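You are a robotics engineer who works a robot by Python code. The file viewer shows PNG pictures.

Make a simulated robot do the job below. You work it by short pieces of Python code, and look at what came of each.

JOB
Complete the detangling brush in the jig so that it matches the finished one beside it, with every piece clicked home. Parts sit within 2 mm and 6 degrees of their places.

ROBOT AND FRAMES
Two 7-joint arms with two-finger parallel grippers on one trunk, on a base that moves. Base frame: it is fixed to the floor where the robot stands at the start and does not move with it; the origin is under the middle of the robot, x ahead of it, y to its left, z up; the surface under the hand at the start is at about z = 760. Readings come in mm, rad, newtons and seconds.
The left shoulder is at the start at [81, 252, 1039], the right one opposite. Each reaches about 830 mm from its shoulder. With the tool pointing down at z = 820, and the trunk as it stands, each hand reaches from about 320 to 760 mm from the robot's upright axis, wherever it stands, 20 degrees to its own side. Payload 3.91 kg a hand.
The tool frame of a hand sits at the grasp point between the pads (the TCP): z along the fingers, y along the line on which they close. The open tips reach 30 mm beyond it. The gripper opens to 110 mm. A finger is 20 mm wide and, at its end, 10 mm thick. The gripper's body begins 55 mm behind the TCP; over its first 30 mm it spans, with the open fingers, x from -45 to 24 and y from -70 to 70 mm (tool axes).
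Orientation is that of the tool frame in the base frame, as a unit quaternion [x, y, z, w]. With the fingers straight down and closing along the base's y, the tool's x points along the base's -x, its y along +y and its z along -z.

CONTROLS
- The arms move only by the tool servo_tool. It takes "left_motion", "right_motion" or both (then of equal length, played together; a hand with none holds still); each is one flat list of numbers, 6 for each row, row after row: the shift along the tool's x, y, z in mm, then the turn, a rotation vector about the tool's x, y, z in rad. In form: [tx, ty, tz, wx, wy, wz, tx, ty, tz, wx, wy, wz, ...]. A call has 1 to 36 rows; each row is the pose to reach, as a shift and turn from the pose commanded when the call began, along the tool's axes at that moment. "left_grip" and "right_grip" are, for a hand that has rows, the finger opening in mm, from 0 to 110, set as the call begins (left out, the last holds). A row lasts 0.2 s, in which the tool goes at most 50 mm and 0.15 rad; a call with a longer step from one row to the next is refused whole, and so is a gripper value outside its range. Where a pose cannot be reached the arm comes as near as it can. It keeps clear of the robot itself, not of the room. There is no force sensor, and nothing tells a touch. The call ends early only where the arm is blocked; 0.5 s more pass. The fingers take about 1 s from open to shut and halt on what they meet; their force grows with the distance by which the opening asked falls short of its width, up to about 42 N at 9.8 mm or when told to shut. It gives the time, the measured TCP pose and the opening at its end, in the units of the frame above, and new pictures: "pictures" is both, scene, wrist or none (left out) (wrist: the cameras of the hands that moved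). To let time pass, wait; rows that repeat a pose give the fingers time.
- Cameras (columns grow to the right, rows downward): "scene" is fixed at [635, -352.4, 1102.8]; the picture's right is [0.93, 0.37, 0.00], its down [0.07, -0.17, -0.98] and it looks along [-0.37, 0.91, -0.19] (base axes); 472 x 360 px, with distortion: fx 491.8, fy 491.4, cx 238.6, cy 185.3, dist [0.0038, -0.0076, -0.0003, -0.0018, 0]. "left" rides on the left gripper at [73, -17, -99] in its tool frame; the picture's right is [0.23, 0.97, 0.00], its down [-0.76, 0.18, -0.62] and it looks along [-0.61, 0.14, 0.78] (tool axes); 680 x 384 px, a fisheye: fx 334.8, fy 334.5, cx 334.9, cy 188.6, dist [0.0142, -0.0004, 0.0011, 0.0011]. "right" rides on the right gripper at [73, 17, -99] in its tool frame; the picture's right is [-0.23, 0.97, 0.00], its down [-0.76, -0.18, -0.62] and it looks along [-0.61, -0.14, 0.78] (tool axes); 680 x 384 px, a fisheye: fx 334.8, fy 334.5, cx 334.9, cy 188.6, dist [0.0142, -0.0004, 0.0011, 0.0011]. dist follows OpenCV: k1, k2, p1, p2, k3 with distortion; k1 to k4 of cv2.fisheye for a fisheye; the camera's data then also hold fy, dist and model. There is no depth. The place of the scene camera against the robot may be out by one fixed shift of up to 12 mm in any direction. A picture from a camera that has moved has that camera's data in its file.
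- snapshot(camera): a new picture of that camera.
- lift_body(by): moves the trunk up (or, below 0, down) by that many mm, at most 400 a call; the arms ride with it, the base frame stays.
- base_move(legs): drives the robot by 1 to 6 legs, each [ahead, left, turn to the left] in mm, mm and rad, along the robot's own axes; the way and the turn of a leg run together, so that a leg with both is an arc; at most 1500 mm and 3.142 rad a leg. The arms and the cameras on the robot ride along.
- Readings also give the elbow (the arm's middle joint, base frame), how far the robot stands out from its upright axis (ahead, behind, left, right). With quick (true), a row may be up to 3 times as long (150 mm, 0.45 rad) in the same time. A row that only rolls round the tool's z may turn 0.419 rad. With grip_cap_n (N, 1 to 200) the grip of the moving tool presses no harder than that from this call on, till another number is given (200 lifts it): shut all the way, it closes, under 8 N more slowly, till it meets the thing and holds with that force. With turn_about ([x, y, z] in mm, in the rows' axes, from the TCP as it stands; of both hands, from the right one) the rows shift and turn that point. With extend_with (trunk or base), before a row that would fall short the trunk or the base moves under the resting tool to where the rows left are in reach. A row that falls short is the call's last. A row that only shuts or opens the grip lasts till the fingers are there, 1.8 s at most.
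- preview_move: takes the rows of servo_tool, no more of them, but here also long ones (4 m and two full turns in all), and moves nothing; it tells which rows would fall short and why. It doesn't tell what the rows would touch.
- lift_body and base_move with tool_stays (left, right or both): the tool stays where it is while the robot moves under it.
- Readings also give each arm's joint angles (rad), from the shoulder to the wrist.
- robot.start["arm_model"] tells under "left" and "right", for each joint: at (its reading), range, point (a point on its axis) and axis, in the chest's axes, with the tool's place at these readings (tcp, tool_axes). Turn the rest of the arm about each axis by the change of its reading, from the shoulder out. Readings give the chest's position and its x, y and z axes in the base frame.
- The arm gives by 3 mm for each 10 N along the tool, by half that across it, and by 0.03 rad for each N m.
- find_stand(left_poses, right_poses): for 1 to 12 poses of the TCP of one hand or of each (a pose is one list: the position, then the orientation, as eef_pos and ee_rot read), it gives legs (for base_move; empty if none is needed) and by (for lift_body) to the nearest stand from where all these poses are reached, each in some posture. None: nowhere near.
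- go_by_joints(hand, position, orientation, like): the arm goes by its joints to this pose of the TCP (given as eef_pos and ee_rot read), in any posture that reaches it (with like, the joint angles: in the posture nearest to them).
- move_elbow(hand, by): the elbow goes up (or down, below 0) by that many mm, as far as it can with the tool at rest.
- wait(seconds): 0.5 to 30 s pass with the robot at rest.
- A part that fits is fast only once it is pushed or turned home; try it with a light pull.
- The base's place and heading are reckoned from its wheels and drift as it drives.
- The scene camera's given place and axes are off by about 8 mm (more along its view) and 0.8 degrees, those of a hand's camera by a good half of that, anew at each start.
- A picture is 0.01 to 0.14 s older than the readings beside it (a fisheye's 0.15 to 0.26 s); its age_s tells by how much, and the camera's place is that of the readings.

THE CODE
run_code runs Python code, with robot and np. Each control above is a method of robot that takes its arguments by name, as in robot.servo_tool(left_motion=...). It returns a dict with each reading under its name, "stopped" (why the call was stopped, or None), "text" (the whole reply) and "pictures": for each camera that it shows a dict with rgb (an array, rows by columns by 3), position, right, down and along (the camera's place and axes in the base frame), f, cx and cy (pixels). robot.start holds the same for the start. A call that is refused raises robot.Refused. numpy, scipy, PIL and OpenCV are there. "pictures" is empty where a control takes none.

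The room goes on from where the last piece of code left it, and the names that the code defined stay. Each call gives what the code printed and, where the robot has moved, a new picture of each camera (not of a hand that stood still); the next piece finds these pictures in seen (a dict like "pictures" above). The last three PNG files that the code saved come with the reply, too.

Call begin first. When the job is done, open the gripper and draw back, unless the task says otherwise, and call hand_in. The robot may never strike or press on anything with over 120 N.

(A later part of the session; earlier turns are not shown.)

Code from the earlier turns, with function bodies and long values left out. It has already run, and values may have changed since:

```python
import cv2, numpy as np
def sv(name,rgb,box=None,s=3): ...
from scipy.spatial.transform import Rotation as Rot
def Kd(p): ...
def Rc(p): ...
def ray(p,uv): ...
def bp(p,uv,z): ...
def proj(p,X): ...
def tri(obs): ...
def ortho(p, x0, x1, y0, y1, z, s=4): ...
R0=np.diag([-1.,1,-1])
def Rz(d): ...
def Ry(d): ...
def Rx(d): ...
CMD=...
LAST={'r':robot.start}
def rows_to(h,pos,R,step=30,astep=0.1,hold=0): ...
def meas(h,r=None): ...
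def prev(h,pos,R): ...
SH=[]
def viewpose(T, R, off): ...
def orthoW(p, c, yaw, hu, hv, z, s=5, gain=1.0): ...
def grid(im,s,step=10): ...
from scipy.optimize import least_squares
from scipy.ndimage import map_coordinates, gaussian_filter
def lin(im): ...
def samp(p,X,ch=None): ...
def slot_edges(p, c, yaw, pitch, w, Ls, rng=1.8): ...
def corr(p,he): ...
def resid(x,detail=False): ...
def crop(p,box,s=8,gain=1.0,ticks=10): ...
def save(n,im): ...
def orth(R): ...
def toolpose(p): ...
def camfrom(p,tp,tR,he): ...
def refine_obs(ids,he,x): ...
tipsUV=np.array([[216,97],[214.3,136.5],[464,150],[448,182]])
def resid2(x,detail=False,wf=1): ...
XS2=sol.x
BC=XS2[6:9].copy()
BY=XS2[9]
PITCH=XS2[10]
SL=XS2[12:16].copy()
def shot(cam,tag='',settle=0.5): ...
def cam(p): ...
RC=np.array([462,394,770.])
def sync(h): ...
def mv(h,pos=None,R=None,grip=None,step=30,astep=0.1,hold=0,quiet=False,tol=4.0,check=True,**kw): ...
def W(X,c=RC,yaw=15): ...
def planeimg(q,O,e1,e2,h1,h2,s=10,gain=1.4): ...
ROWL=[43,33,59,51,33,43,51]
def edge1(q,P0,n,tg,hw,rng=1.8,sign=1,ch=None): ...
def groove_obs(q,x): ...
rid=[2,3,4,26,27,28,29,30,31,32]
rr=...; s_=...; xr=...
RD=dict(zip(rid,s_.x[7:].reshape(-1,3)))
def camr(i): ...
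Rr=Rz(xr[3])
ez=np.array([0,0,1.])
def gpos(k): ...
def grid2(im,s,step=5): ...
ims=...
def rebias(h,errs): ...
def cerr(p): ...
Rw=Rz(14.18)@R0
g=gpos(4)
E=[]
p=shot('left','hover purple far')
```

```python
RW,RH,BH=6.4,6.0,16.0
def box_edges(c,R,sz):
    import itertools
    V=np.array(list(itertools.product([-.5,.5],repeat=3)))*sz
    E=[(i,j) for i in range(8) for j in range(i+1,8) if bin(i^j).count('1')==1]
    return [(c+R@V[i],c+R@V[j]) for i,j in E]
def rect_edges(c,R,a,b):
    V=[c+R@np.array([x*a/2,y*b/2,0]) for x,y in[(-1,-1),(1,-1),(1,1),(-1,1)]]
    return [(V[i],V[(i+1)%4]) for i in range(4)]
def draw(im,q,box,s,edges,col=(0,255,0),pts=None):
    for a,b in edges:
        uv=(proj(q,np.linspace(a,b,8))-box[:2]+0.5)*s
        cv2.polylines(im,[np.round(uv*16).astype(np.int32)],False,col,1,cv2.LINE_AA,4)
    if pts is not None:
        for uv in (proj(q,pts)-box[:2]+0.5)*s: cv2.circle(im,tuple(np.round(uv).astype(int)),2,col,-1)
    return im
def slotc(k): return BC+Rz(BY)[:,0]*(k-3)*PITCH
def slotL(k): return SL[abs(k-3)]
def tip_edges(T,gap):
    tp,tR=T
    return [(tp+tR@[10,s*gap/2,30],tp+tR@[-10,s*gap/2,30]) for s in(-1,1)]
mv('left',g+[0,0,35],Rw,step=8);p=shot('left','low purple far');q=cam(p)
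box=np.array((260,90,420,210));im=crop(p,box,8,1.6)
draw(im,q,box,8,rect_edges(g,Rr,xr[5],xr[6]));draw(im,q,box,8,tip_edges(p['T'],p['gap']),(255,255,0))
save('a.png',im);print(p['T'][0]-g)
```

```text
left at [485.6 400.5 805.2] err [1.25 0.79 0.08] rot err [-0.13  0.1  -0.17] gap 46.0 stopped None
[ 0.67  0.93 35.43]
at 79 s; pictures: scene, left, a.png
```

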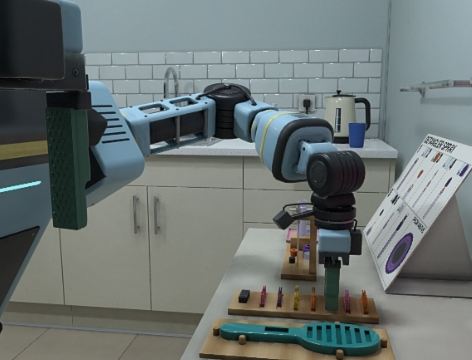

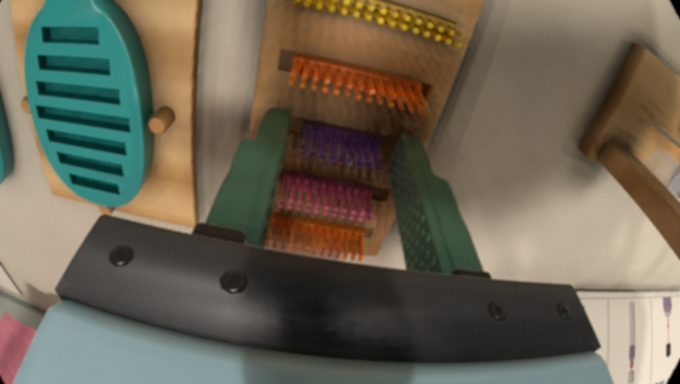

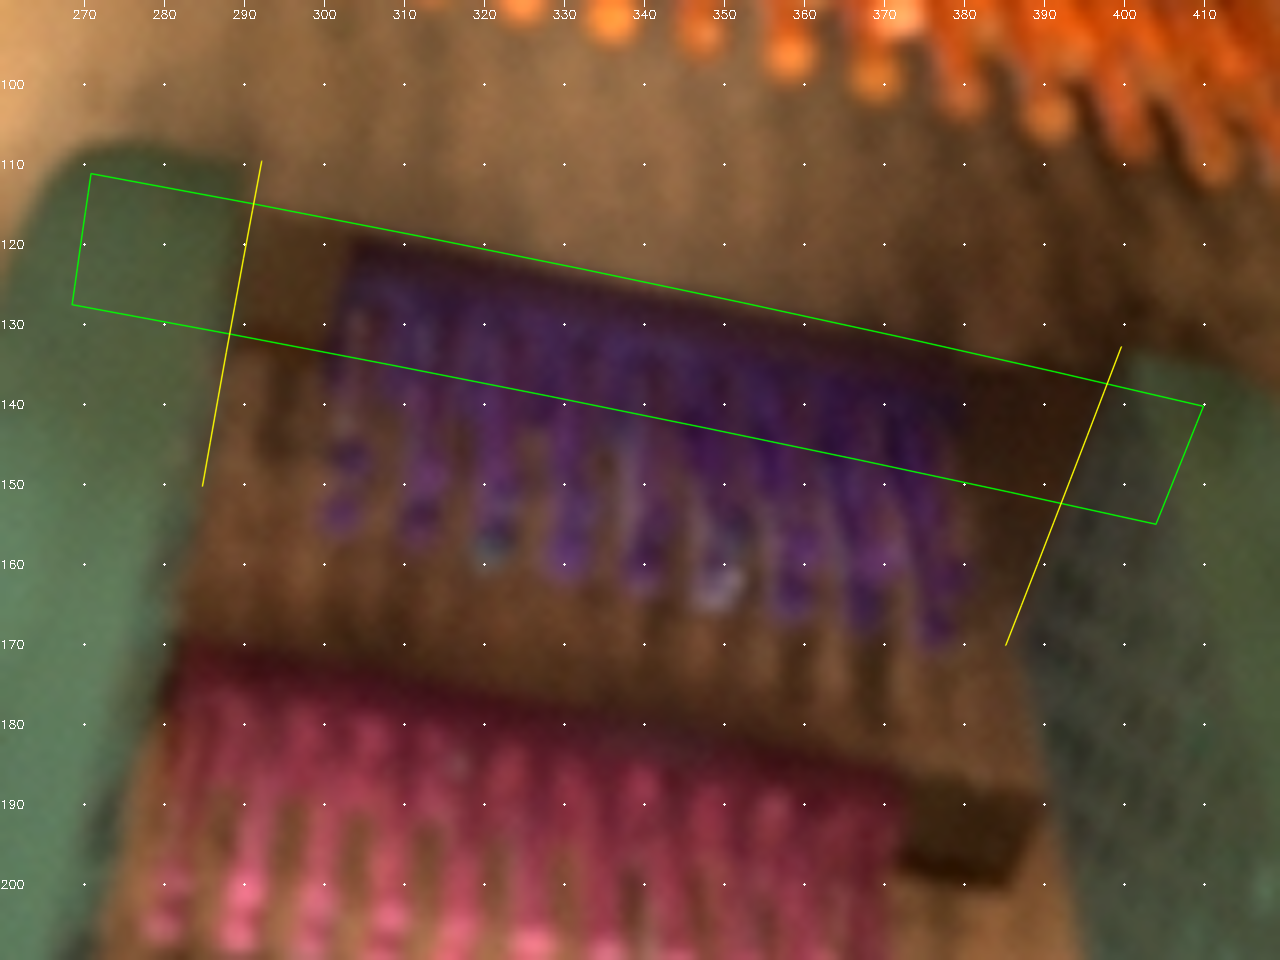

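```python
tips46=np.array([[290.5,110.3],[401,133.8],[386.5,170.5]])
def resid3(y,detail=False):
    x=y[:-2];go,wo=y[-2:]
    r=resid2(x,False,0)
    q=camfrom(SH[1],np.zeros(3),np.eye(3),x[:6])
    P=[[10+wo,-54.9-go,30],[-10-wo,-54.9-go,30],[10+wo,54.9+go,30],[-10-wo,54.9+go,30],[10+wo,-23-go,30],[10+wo,23+go,30],[-10-wo,23+go,30]]
    rt=proj(q,P)-np.r_[tipsUV,tips46]
    if detail: print(rt.ravel())
    return np.r_[r,rt.ravel()/0.6]
s3=least_squares(resid3,np.r_[XS2,0,0]);print(s3.x[:16],s3.x[-2:]);resid3(s3.x,True)
HE=s3.x[:6].copy(); BC=s3.x[6:9].copy(); BY=s3.x[9]; PITCH=s3.x[10]; SW=s3.x[11]; SL=s3.x[12:16].copy()
GO={i:groove_obs(cam(SH[i]),xr) for i in rid}
s_=least_squares(rr,np.r_[xr,np.zeros(3*len(rid))],loss='soft_l1');xr=s_.x[:7];print(xr);RD=dict(zip(rid,s_.x[7:].reshape(-1,3)));Rr=Rz(xr[3])
```

```text
[ -2.66  -0.26   4.98   0.38  -0.06  -0.19 521.58 280.02 782.9   14.21  13.35   7.03  59.29  51.4   43.59  33.68] [ 0.71 -0.35]
[-0.04 -0.08 -0.3  -0.08  0.52 -0.03 -0.23  0.64  0.26 -0.1  -0.43  0.07  0.14 -0.88]
[456.88 392.62 770.89  14.19  27.94   8.14  62.78]
at 79 s; pictures: none, as the robot has not moved
```

```python
g=gpos(4)
mv('left',g+[-0.4,-0.6,31.2],Rw,step=8);p=shot('left','pre purple far');print(p['T'][0]-g)
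mv('left',grip=26,hold=5,grip_cap_n=25);p=shot('left','grip purple far');q=cam(p);print(p['T'][0]-g,p['gap'])
im=crop(p,box,8,1.8)
draw(im,q,box,8,rect_edges(g,Rr,xr[5],xr[6]));draw(im,q,box,8,tip_edges(p['T'],p['gap']+1.4),(255,255,0))
save('a.png',im)
```

```text
left at [482.8 397.5 802.4] err [-0.77 -1.37  0.31] rot err [-0.01  0.11 -0.29] gap 45.9 stopped None
[-1.1  -1.39 31.57]
left at [482.8 397.6 802.4] err [-0.77 -1.27  0.31] rot err [-0.01  0.11 -0.29] gap 33.0 stopped None
[-1.24 -1.28 31.55] 33.0
at 82 s; pictures: scene, left, a.png
```

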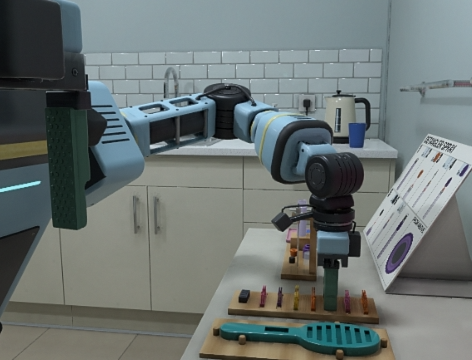

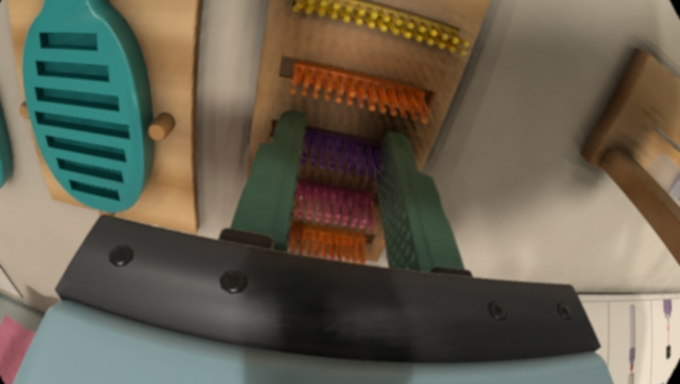

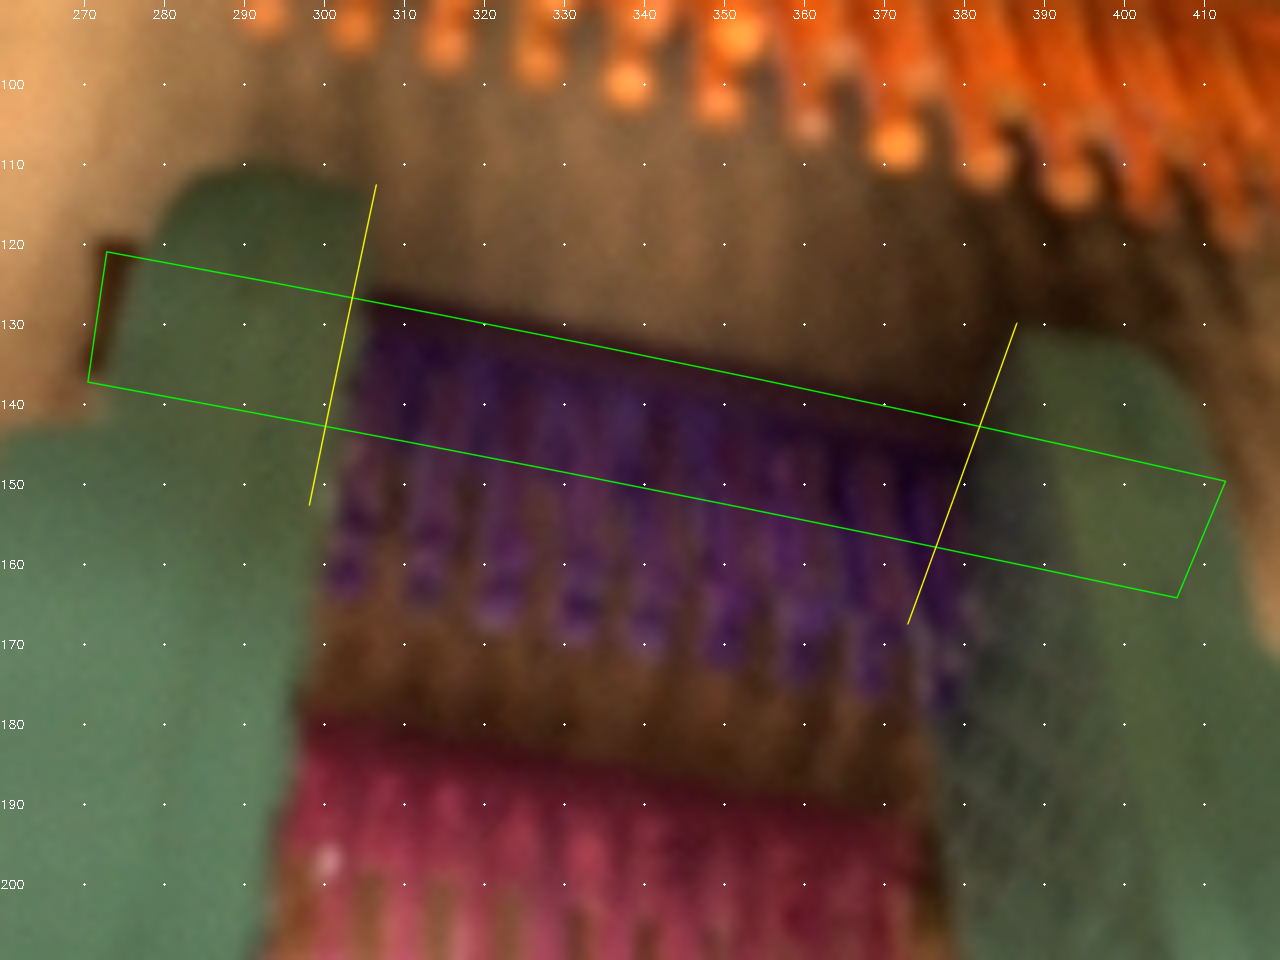

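```python
G_pick=p
mv('left',CMD['left'][0]+[0,0,10],step=3)
mv('left',CMD['left'][0]+[0,0,40],step=15)
mv('left',[600,300,860],Rw);p=shot('left','held purple');q=cam(p);print(p['gap'],p['i'])
save('a.png',crop(p,(280,100,410,200),10,1.5))
```

```text
left at [483.5 399.3 812.2] err [-0.07  0.43  0.11] rot err [-0.01  0.11 -0.29] gap 33.0 stopped None
left at [485.4 400.1 851.4] err [ 1.83  1.23 -0.69] rot err [-0.01  0.11 -0.29] gap 33.0 stopped None
left at [601.1 298.9 860.1] err [ 1.1 -1.1  0.1] rot err [-0.01  0.11 -0.29] gap 33.0 stopped None
33.0 44
at 87 s; pictures: scene, left, a.png
```

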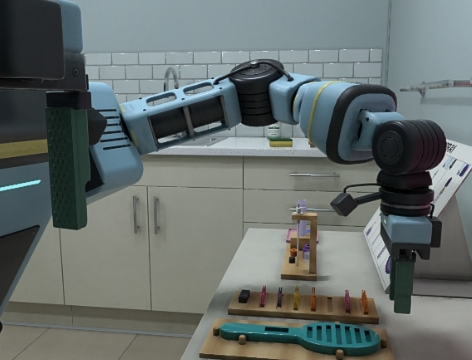

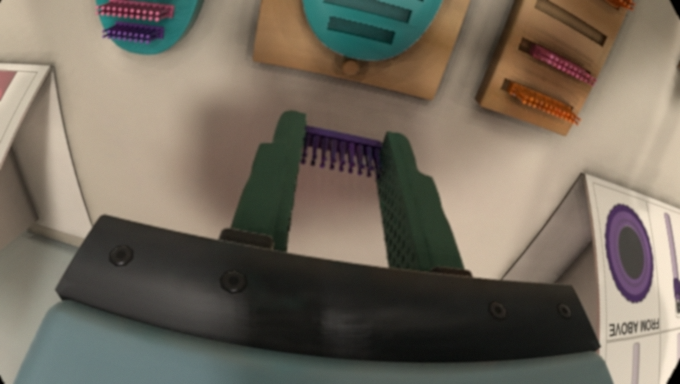

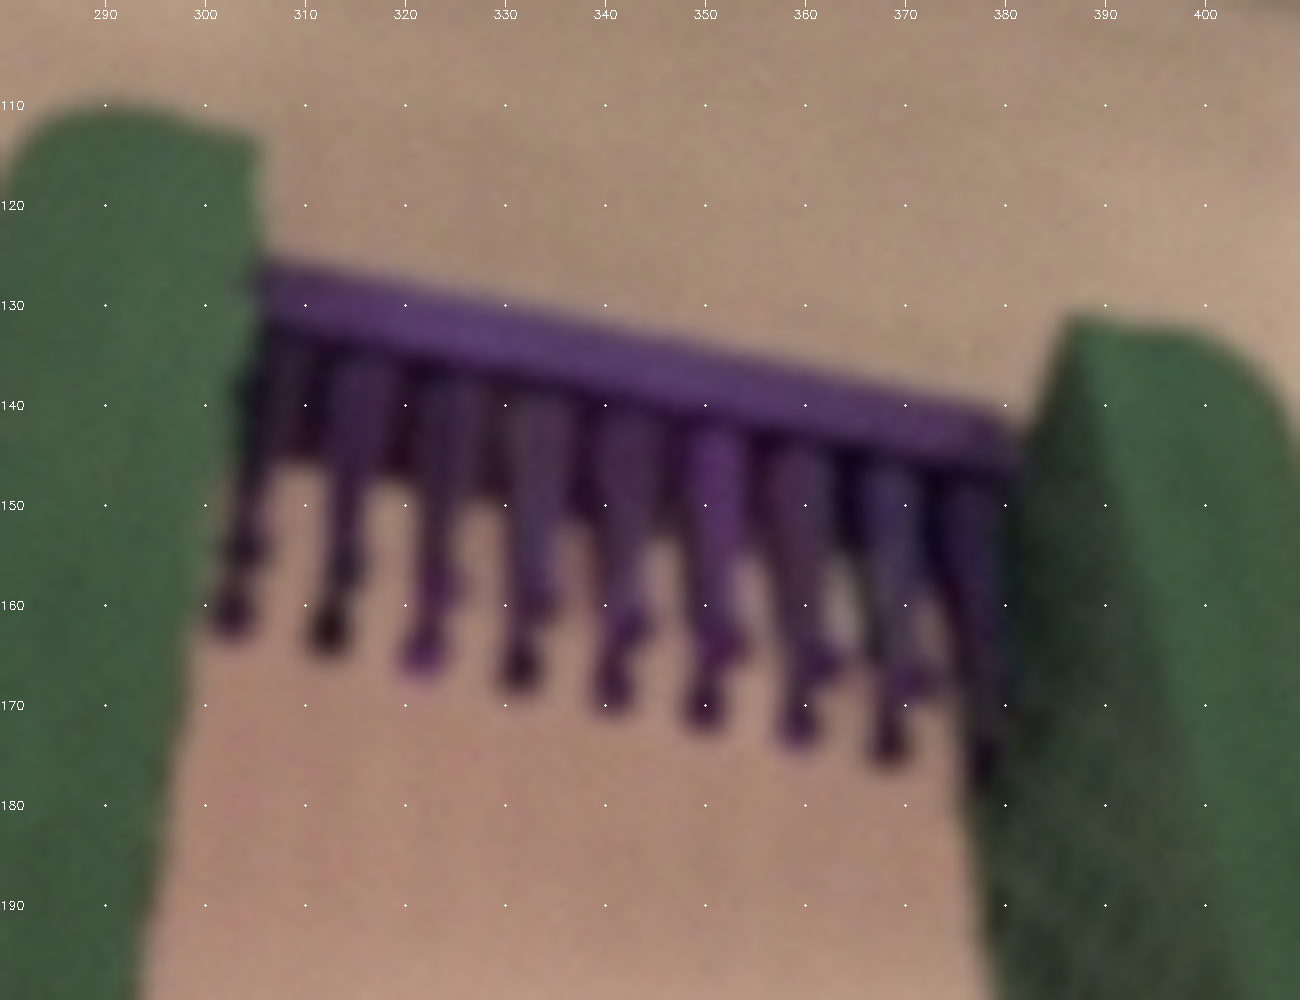

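```python
mv('left',[520,280,1000],Rw)
mv('left',[470,170,1080],Rz(-16)@R0)
RR=Rx(90)@R0
prev('right',[492,0,1050],RR)
```

```text
left at [ 519.1  281.6 1000.4] err [-0.9  1.6  0.4] rot err [-0.14  0.21 -0.29] gap 33.0 stopped None
left at [ 469.7  169.7 1081.6] err [-0.3 -0.3  1.6] rot err [-0.31  0.27 -0.1 ] gap 33.0 stopped None
every row is in reach
at 90 s; pictures: scene, left
```

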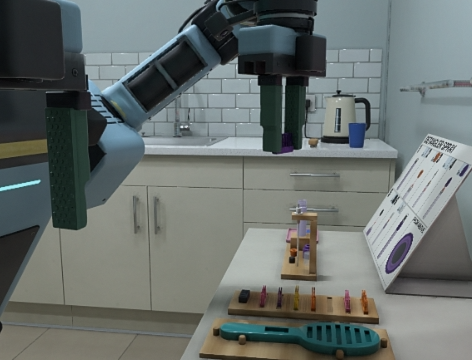

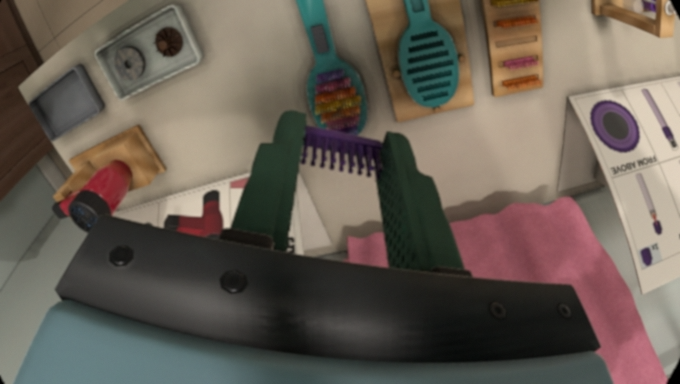

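```python
mv('right',[492,-60,1060],R0)
mv('right',[492,-20,1050],RR)
mv('right',[492,92,1033],RR)
p=shot('right','inspect');pl=shot('left','inspect');
uv=proj(p,pl['T'][0]+pl['T'][1]@[0,0,30])[0];print(uv)
x,y=uv.astype(int);save('a.png',crop(p,(x-50,max(0,y-50),x+50,y+50),10,1.5))
print(LAST['r']['text'])
```

```text
right at [ 490.8  -60.7 1060.3] err [-1.2 -0.7  0.3] rot err [-0.11  0.11  0.  ] gap 109.8 stopped None
right at [ 492.3  -20.2 1049.6] err [ 0.3 -0.2 -0.4] rot err [ 0.16 -0.   -0.16] gap 109.8 stopped None
right at [ 491.2   91.  1033.7] err [-0.8 -1.   0.7] rot err [ 0.16 -0.   -0.16] gap 109.8 stopped None
[354.8   53.84]
time_s: 97.4
left_eef_pos: [469.8, 170.0, 1081.2]
left_ee_rot: [0.139, 0.99, -0.003, -0.002]
left_finger_gap: 33.0
left_joint angles: [-0.187, 2.532, 1.257, 1.71, 2.222, -1.655, 0.745]
left_elbow: [293.4, 419.0, 1226.9]
right_eef_pos: [491.4, 91.2, 1033.9]
right_ee_rot: [0.001, 0.706, 0.708, 0.001]
right_finger_gap: 109.8
right_joint angles: [1.791, 0.429, -1.089, 1.841, 1.983, -0.473, 0.951]
right_elbow: [377.3, -364.1, 925.5]
trunk travel left (down, up): [-289.0, 225.0]
robot x, y, heading: [-1.7, 0.1, 0.002]
stands out: [545.0, 317.0, 494.0, 437.0]
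chest position: [66.5, -0.0, 1039.1]
chest axes: [[0.8273, 0.0, -0.5618], [0.0, 1.0, 0.0], [0.5618, 0.0, 0.8273]]
at 97 s; pictures: scene, right, a.png
```

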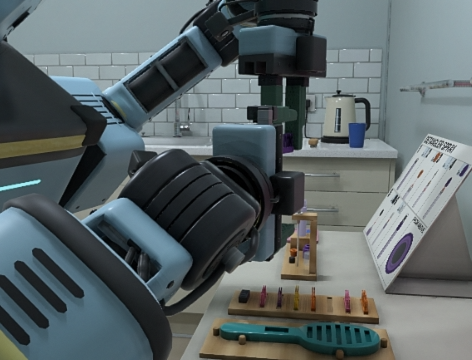

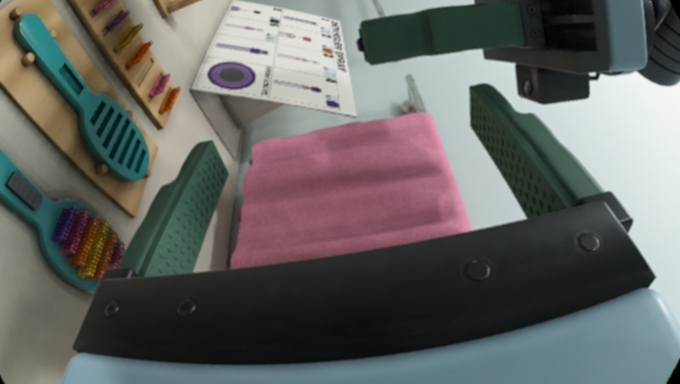

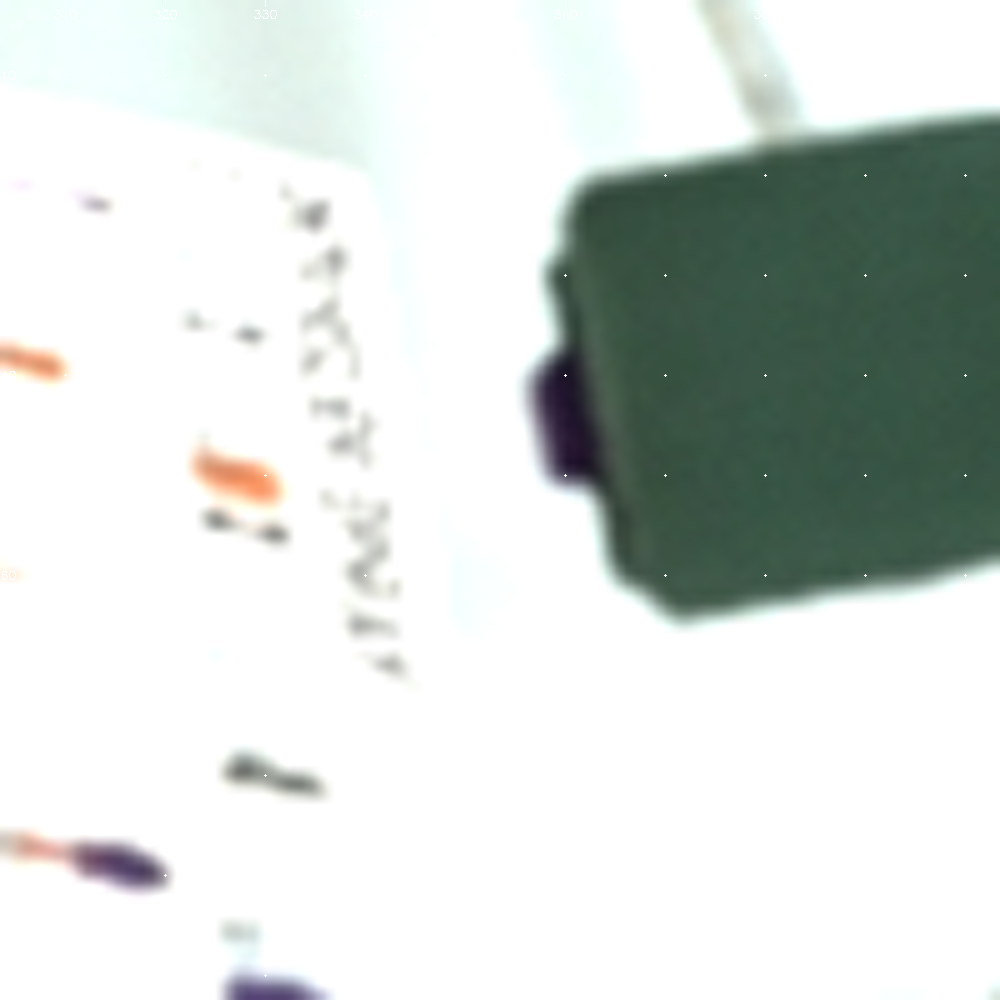

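```python
P_end=p;PL_end=pl
ims=[];INS=[(p,pl)]
for yaw in(-60,-106):
    mv('left',[470,170,1080],Rz(yaw)@R0)
    p=shot('right','inspect');pl=shot('left','inspect');INS.append((p,pl))
    ims.append(crop(p,(340,0,420,110),10,1.3))
save('a.png',np.hstack(ims))
```

```text
left at [ 468.6  171.3 1080.4] err [-1.4  1.3  0.4] rot err [-0.03  0.41 -0.  ] gap 33.0 stopped None
left at [ 468.8  171.5 1080.3] err [-1.2  1.5  0.3] rot err [-0.09 -0.07 -0.42] gap 33.0 stopped None
at 104 s; pictures: scene, left, a.png
```

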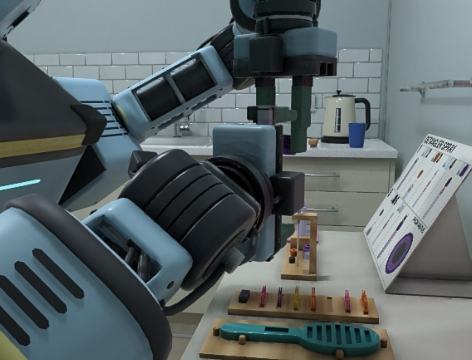

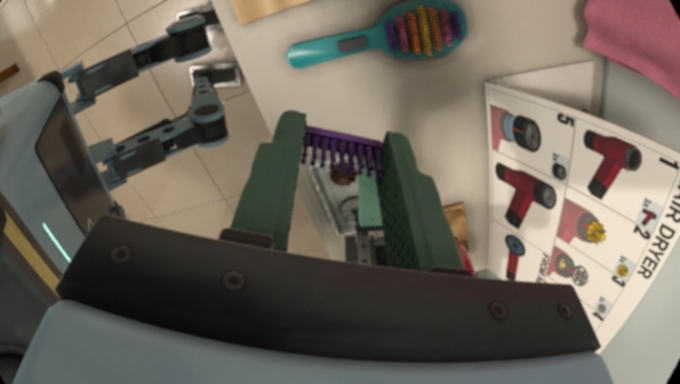

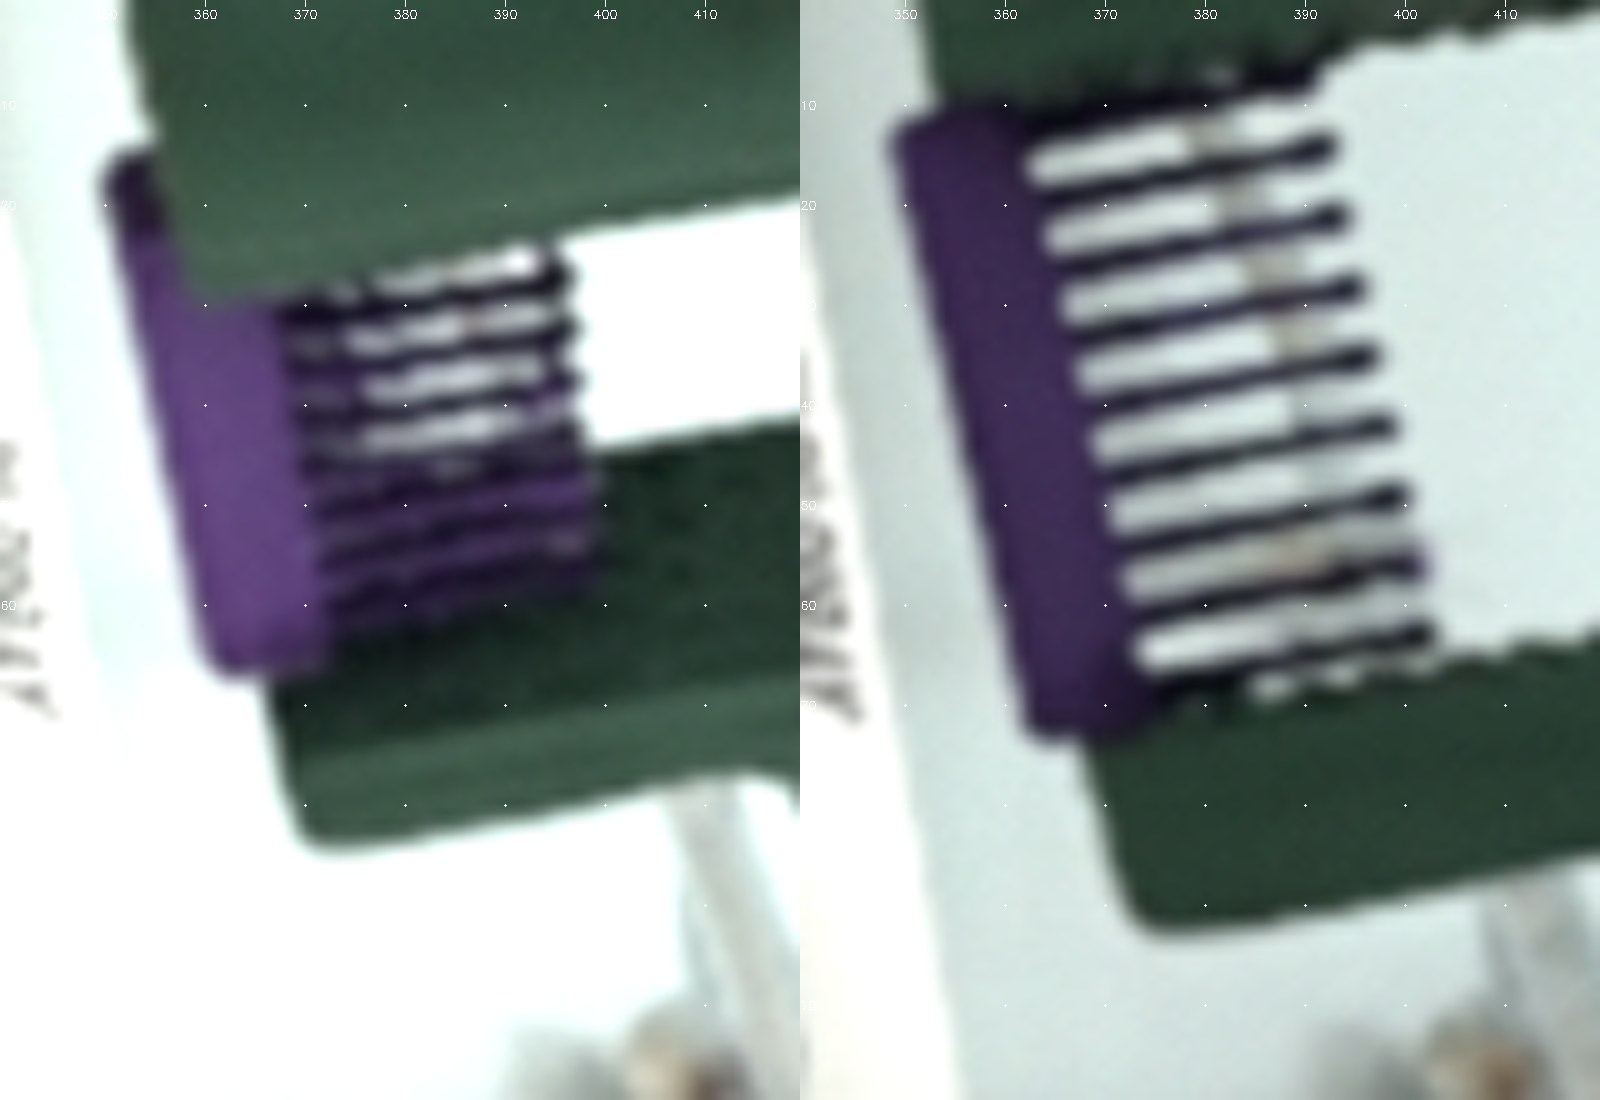

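```python
mv('right',[492,-30,1050],RR)
mv('right',[450,-150,1070],R0)
mv('left',[480,200,1050],Rz(-16)@R0)
mv('left',[590,298,880],Rw)
mv('left',[600,300,840],Rw);p=shot('left','held purple 2')
def toolcam(p): return camfrom(p,np.zeros(3),np.eye(3),HE)
def inhand(p,L,zb=33.2,x0=-1.2,ch=None,show=None,tipsign=1):
    q=toolcam(p)
    rgb=p['rgb'].astype(float)
    if ch is None: ch=rgb[:,:,1]
    ex=np.array([1.,0,0]);ey=np.array([0,1.,0])
    n=int(round((L-3.3)/3.8))+1; pit=(L-3.6)/(n-1)
    F=[edge1(q,np.array([x0+3.2,y,zb]),ex,ey,1.5,2.5,1,ch) for y in np.linspace(-L/2+4,L/2-4,9)]
    F=np.array([f[0] for f in F if f is not None]);cf=np.polyfit(F[:,1],F[:,0],1)
    print('front-bottom edge x %.2f slope deg %.2f sd %.2f'%(cf[1],np.degrees(cf[0]),np.std(np.polyval(cf,F[:,1])-F[:,0])))
    return cf
for i in (44,p['i']): cf=inhand(SH[i],33)
q=toolcam(p)
print('back top',bp(q,[(309,145.5),(327,149.5),(346,153)],26.2))
print('far balls',bp(q,[(302.7,161.3),(312.3,163.2),(321.7,165),(331.3,166.8),(340.6,168.7),(350,170.6),(359.3,172.5),(368.3,174.4)],11.1))
print('near balls',bp(q,[(304.3,154),(343,162.2),(352.3,164),(361.5,166),(371,168)],11.1))
box=np.array((280,100,410,200));im=crop(p,box,10,1.5)
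draw(im,q,box,10,box_edges(np.array([cf[1]-3.2,0,29.7]),np.eye(3),np.array([6.4,33.3,7])));save('a.png',im)
```

```text
right at [ 492.6  -28.8 1049.8] err [ 0.6  1.2 -0.2] rot err [ 0.08  0.16 -0.32] gap 109.8 stopped None
right at [ 450.8 -151.4 1068.3] err [ 0.8 -1.4 -1.7] rot err [-0.11  0.23 -0.34] gap 109.8 stopped None
left at [ 479.6  199.9 1051. ] err [-0.4 -0.1  1. ] rot err [ 0.02  0.11 -0.1 ] gap 33.0 stopped None
left at [590.7 297.7 878.2] err [ 0.7 -0.3 -1.8] rot err [-0.03  0.23 -0.51] gap 33.0 stopped None
left at [600.5 298.1 838.9] err [ 0.5 -1.9 -1.1] rot err [-0.03  0.23 -0.51] gap 33.0 stopped None
front-bottom edge x 2.56 slope deg 0.05 sd 0.03
front-bottom edge x 2.54 slope deg -0.09 sd 0.03
back top [[ -3.04 -13.36  26.2 ]
 [ -3.25  -5.55  26.2 ]
 [ -3.09   2.7   26.2 ]]
far balls [[ -1.38 -15.1   11.1 ]
 [ -1.41 -11.37  11.1 ]
 [ -1.4   -7.7   11.1 ]
 [ -1.37  -3.94  11.1 ]
 [ -1.41  -0.26  11.1 ]
 [ -1.43   3.49  11.1 ]
 [ -1.46   7.24  11.1 ]
 [ -1.51  10.92  11.1 ]]
near balls [[  2.   -15.1   11.1 ]
 [  1.73  -0.1   11.1 ]
 [  1.75   3.56  11.1 ]
 [  1.69   7.23  11.1 ]
 [  1.66  11.07  11.1 ]]
at 115 s; pictures: scene, right, left, a.png
```

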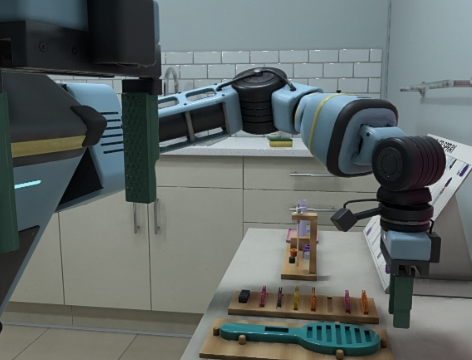

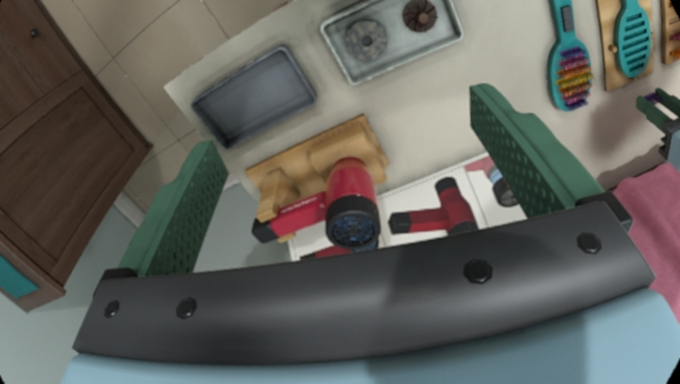

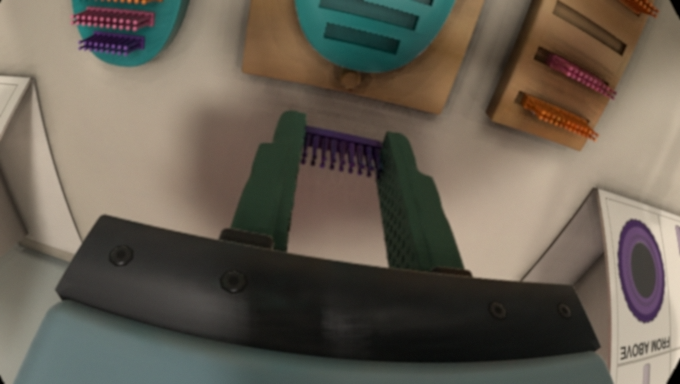

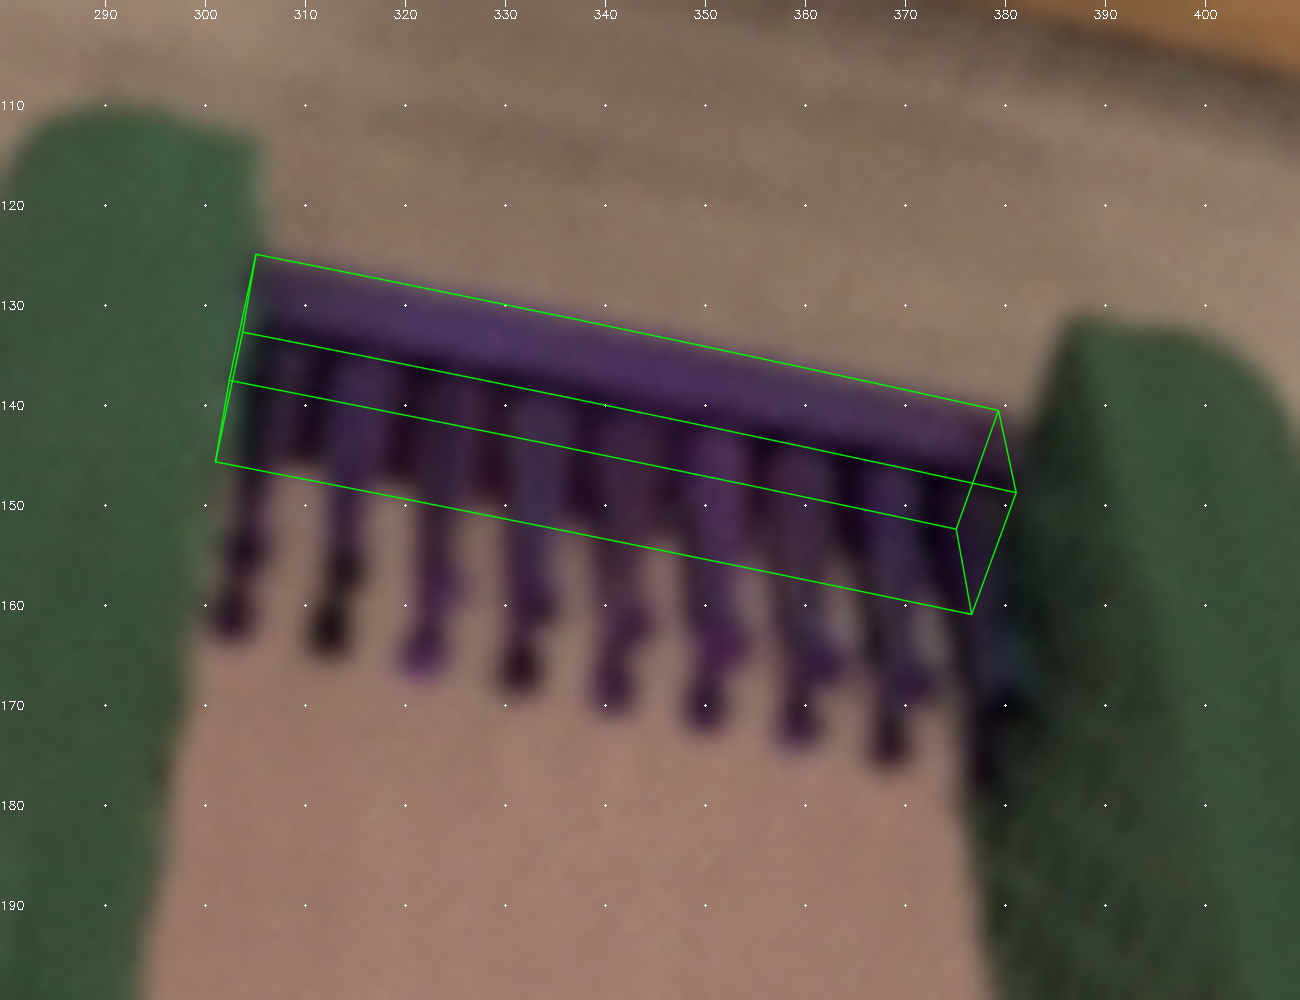

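```python
FILLED=set()
def tealmask(p):
    r,g_,b=[cv2.GaussianBlur(p['rgb'][:,:,i].astype(np.float32),(0,0),0.8) for i in range(3)]
    ok=(g_>r*1.12+1)&(b>0.84*g_-1)&(b<1.25*g_+3)
    return ok
def occl(p,L=None,zb=33.2):
    q=toolcam(p);m=np.zeros(p['rgb'].shape[:2],np.uint8);gap=p['gap']
    def hull(P): cv2.fillConvexPoly(m,cv2.convexHull(np.round(proj(q,P)).astype(np.int32)),1)
    for s in(-1,1):
        hull([[x,s*(gap/2+y),z] for x in(-10.5,10.5) for y in(0,11) for z in(30.5,0)])
        hull([[x,s*(gap/2+y),z] for x in(-12,12) for y in(0,18) for z in(8,-55)])
    if L: hull([[x,y,z] for x in(-5,4.5) for y in(-L/2,L/2) for z in(zb,8)])
    m[232:]=1
    return cv2.dilate(m,np.ones((7,7),np.uint8))>0
POCKET=None
def brush_items():
    it=[]
    for k in range(7):
        if k in FILLED: continue
        L=slotL(k);u0=(k-3)*PITCH
        for s in(-1,1):
            for v in np.linspace(-L/2+4,L/2-4,7): it.append((0,s,np.array([u0+s*SW/2,v,0]),1.8))
            for du in(-1.2,1.2): it.append((1,s,np.array([u0+du,s*L/2,0]),1.0))
    if POCKET is not None and 'pad' not in FILLED:
        u0,v0,z0,a,b=POCKET
        for s in(-1,1):
            for v in(-3,0,3): it.append((0,s,np.array([u0+s*a/2,v0+v,z0]),1.5))
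            for du in(-11,-4,4,11): it.append((1,s,np.array([u0+du,v0+s*b/2,z0]),2.5))
    return it
def row_occl(q):
    m=np.zeros(q['rgb'].shape[:2],np.uint8);Rb=Rz(BY)
    for k in FILLED:
        if k=='pad': continue
        L=slotL(k)
        P=np.array([[x*3.3,y*L/2,0] for x in(-1,1) for y in(-1,1)]+[[x*2.5,y*(L/2-1),16.5] for x in(-1,1) for y in(-1,1)])@Rb.T+slotc(k)
        cv2.fillConvexPoly(m,cv2.convexHull(np.round(proj(q,P)).astype(np.int32)),1)
    return cv2.dilate(m,np.ones((5,5),np.uint8))>0
def locate(p,L=None,verbose=True,zb=33.2):
    tp,tR=p['T'];Rb=Rz(BY);d=np.zeros(6);oc=occl(p,L,zb);tm=tealmask(p)
    def mk(d): return camfrom(p,tp+d[:3],Rot.from_rotvec(np.radians(d[3:])).as_matrix()@tR,HE)
    for rng in(2.2,1.0):
        q=mk(d);ob=[];oc2=oc|row_occl(q)
        for ax,s,P,hw in brush_items():
            P0=BC+Rb@P;n=Rb[:,ax]*s;tg=Rb[:,1-ax]
            uv=proj(q,[P0+n*1.3+tg*hw,P0+n*1.3-tg*hw,P0-n*1.3+tg*hw,P0-n*1.3-tg*hw])
            if uv.min()<3 or uv[:,0].max()>676 or uv[:,1].max()>380: continue
            ij=np.round(uv).astype(int)
            if oc2[ij[:,1],ij[:,0]].any(): continue
            e=edge1(q,P0,n,tg,hw,rng)
            if e is None or e[1]<0.25: continue
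            ob.append((proj(q,e[0])[0],ax,P))
        uv=np.array([o[0] for o in ob]);ax=np.array([o[1] for o in ob]);P=np.array([o[2] for o in ob])
        def f(d):
            q=mk(d);dd=ray(q,uv);o=q['position'];X=o+dd*((BC[2]+P[:,2]-o[2])/dd[:,2])[:,None]
            r=((X-BC)@Rb-P)[np.arange(len(ax)),ax]
            return np.r_[r/0.25,d/[1.5,1.5,.4,.07,.07,.4]]
        so=least_squares(f,d,loss='soft_l1');d=so.x
    r=so.fun[:-6]*0.25
    T=(tp+d[:3],Rot.from_rotvec(np.radians(d[3:])).as_matrix()@tR);p['TL']=T;p['ob']=uv
    if verbose: print('locate n',(ax==0).sum(),(ax==1).sum(),'rms %.2f'%r.std(),'d',d)
    return T
def relslot(T,pt,k):
    X=(T[0]+T[1]@np.array(pt,float)-slotc(k))@Rz(BY)
    w=np.degrees(Rot.from_matrix(Rz(BY).T@T[1]@R0.T).as_rotvec())
    return X,w
def view(p,k,L,pt,name='a.png',box=(260,60,430,200),s=8,gain=1.7):
    q=camfrom(p,*p['TL'],HE);box=np.array(box);im=crop(p,box,s,gain)
    im2=im.copy()
    for kk in range(7): draw(im2,q,box,s,rect_edges(slotc(kk),Rz(BY),SW,slotL(kk)),(0,255,0) if kk==k else (0,140,255))
    if pt is not None:
        T=p['TL'];draw(im2,q,box,s,rect_edges(T[0]+T[1]@np.array(pt),T[1],6.4,L),(255,255,0))
    save(name,cv2.addWeighted(im,0.4,im2,0.6,0))
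PT=np.array([0.0,-0.2,33.2]);Rw=Rz(BY)@R0
k=6
mv('left',slotc(k)-Rw@PT+[0,0,20],Rw)
mv('left',slotc(k)-Rw@PT+[0,0,5],Rw,step=8);p=shot('left','hover slot6');T=locate(p,33);print(relslot(T,PT,k));view(p,k,33,PT,box=(260,20,430,200))
```

```text
left at [558.7 289.9 836.2] err [-1.67 -0.14  0.1 ] rot err [-0.03  0.23 -0.54] gap 33.0 stopped None
left at [559.6 289.2 821. ] err [-0.77 -0.84 -0.1 ] rot err [-0.03  0.23 -0.54] gap 33.0 stopped None
locate n 51 15 rms 0.16 d [-0.17  0.54 -0.03 -0.   -0.01  0.01]
(array([-1.15,  0.18,  4.63]), array([-0.01,  0.22, -0.49]))
at 117 s; pictures: scene, left, a.png
```

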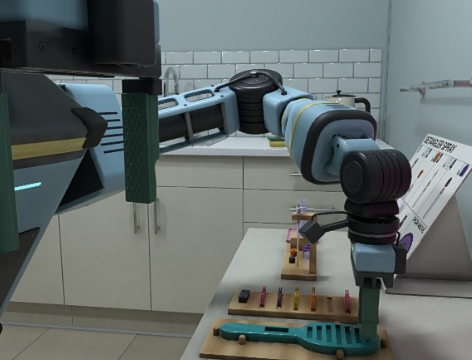

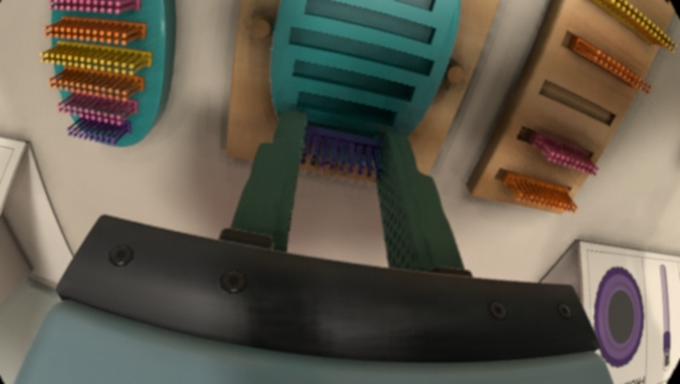

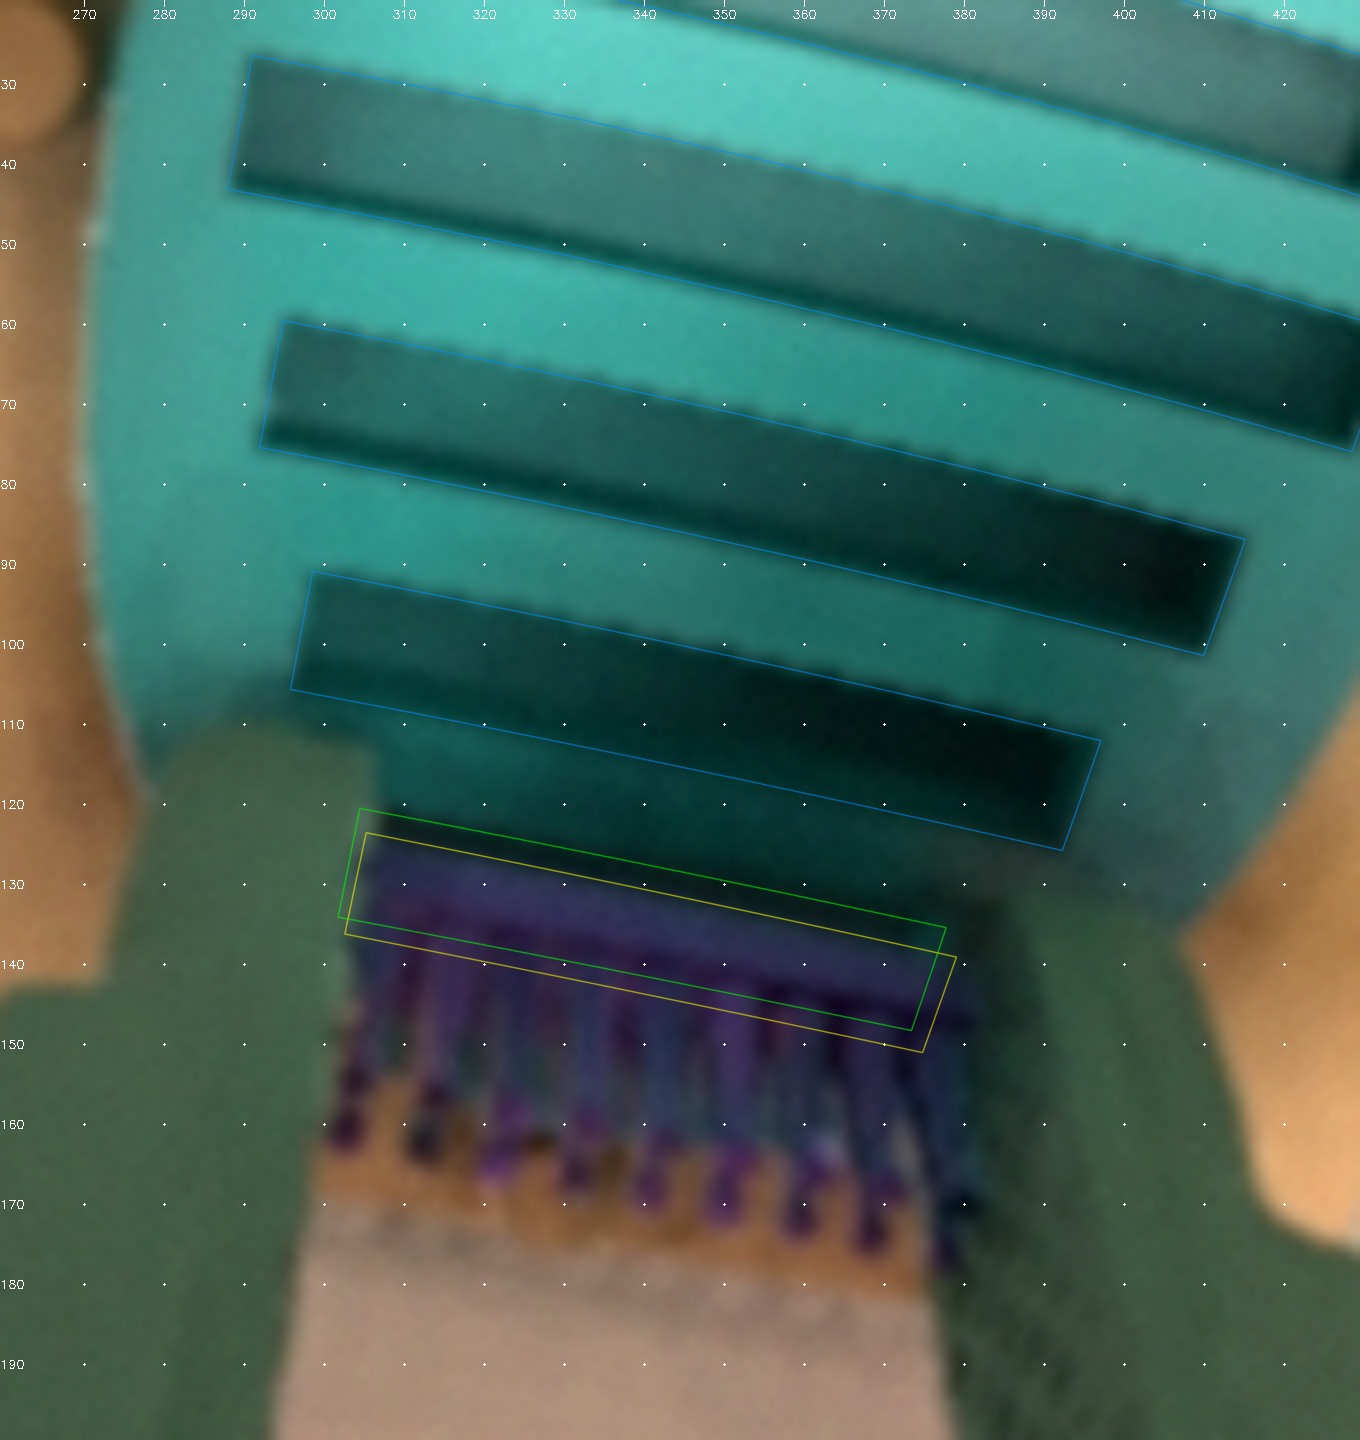

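```python
def nudge(du=0,dv=0,dz=0,dyaw=0,**kw):
    pos=CMD['left'][0]+Rz(BY)@[du,dv,dz];R=Rz(dyaw)@CMD['left'][1]
    kw.setdefault('quiet',True);kw.setdefault('step',3)
    return mv('left',pos,R,**kw)
def look(k,L,pt,tag='',verbose=False):
    p=shot('left',tag);T=locate(p,L,verbose);X,w=relslot(T,pt,k)
    Xc,wc=relslot(CMD['left'],pt,k)
    print('  seen',X,'ang',w,'| cmd',Xc,'%.2f'%wc[2],'gap',p['gap'],'n',len(p['ob']));return p,X,w
def servo(k,L,pt,h,n=5,yaw0=0,tolp=0.15,toly=0.25):
    p,X,w=look(k,L,pt)
    for i in range(n):
        if max(abs(X[0]),abs(X[1]))<tolp and abs(w[2]-yaw0)<toly and abs(X[2]-h)<0.7: break
        nudge(-X[0],-X[1],(h-X[2]) if abs(h-X[2])>0.5 else 0,-(w[2]-yaw0) if abs(w[2]-yaw0)>0.15 else 0)
        p,X,w=look(k,L,pt)
    return p,X,w
p,X,w=servo(6,33,PT,1.5);view(p,6,33,PT,box=(270,80,410,190),s=10,gain=2.2)
```

```text
seen [-1.04  0.14  4.72] ang [-0.02  0.21 -0.52] | cmd [0. 0. 5.] 0.00 gap 33.0 n 65
  seen [ 0.23 -0.6   1.73] ang [-0.01  0.22  0.02] | cmd [ 1.04 -0.14  1.78] 0.52 gap 33.0 n 62
  seen [0.08 0.45 1.72] ang [-0.01  0.2   0.03] | cmd [0.81 0.45 1.78] 0.52 gap 33.0 n 62
  seen [0.09 0.4  1.74] ang [-0.01  0.2   0.01] | cmd [0.73 0.01 1.78] 0.52 gap 33.0 n 62
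  seen [-0.47 -0.17  1.8 ] ang [-0.03  0.18  0.02] | cmd [ 0.64 -0.39  1.78] 0.52 gap 33.0 n 64
  seen [-0.5  -0.09  1.76] ang [-0.04  0.18  0.04] | cmd [ 1.11 -0.22  1.78] 0.52 gap 33.0 n 64
at 123 s; pictures: scene, left, a.png
```

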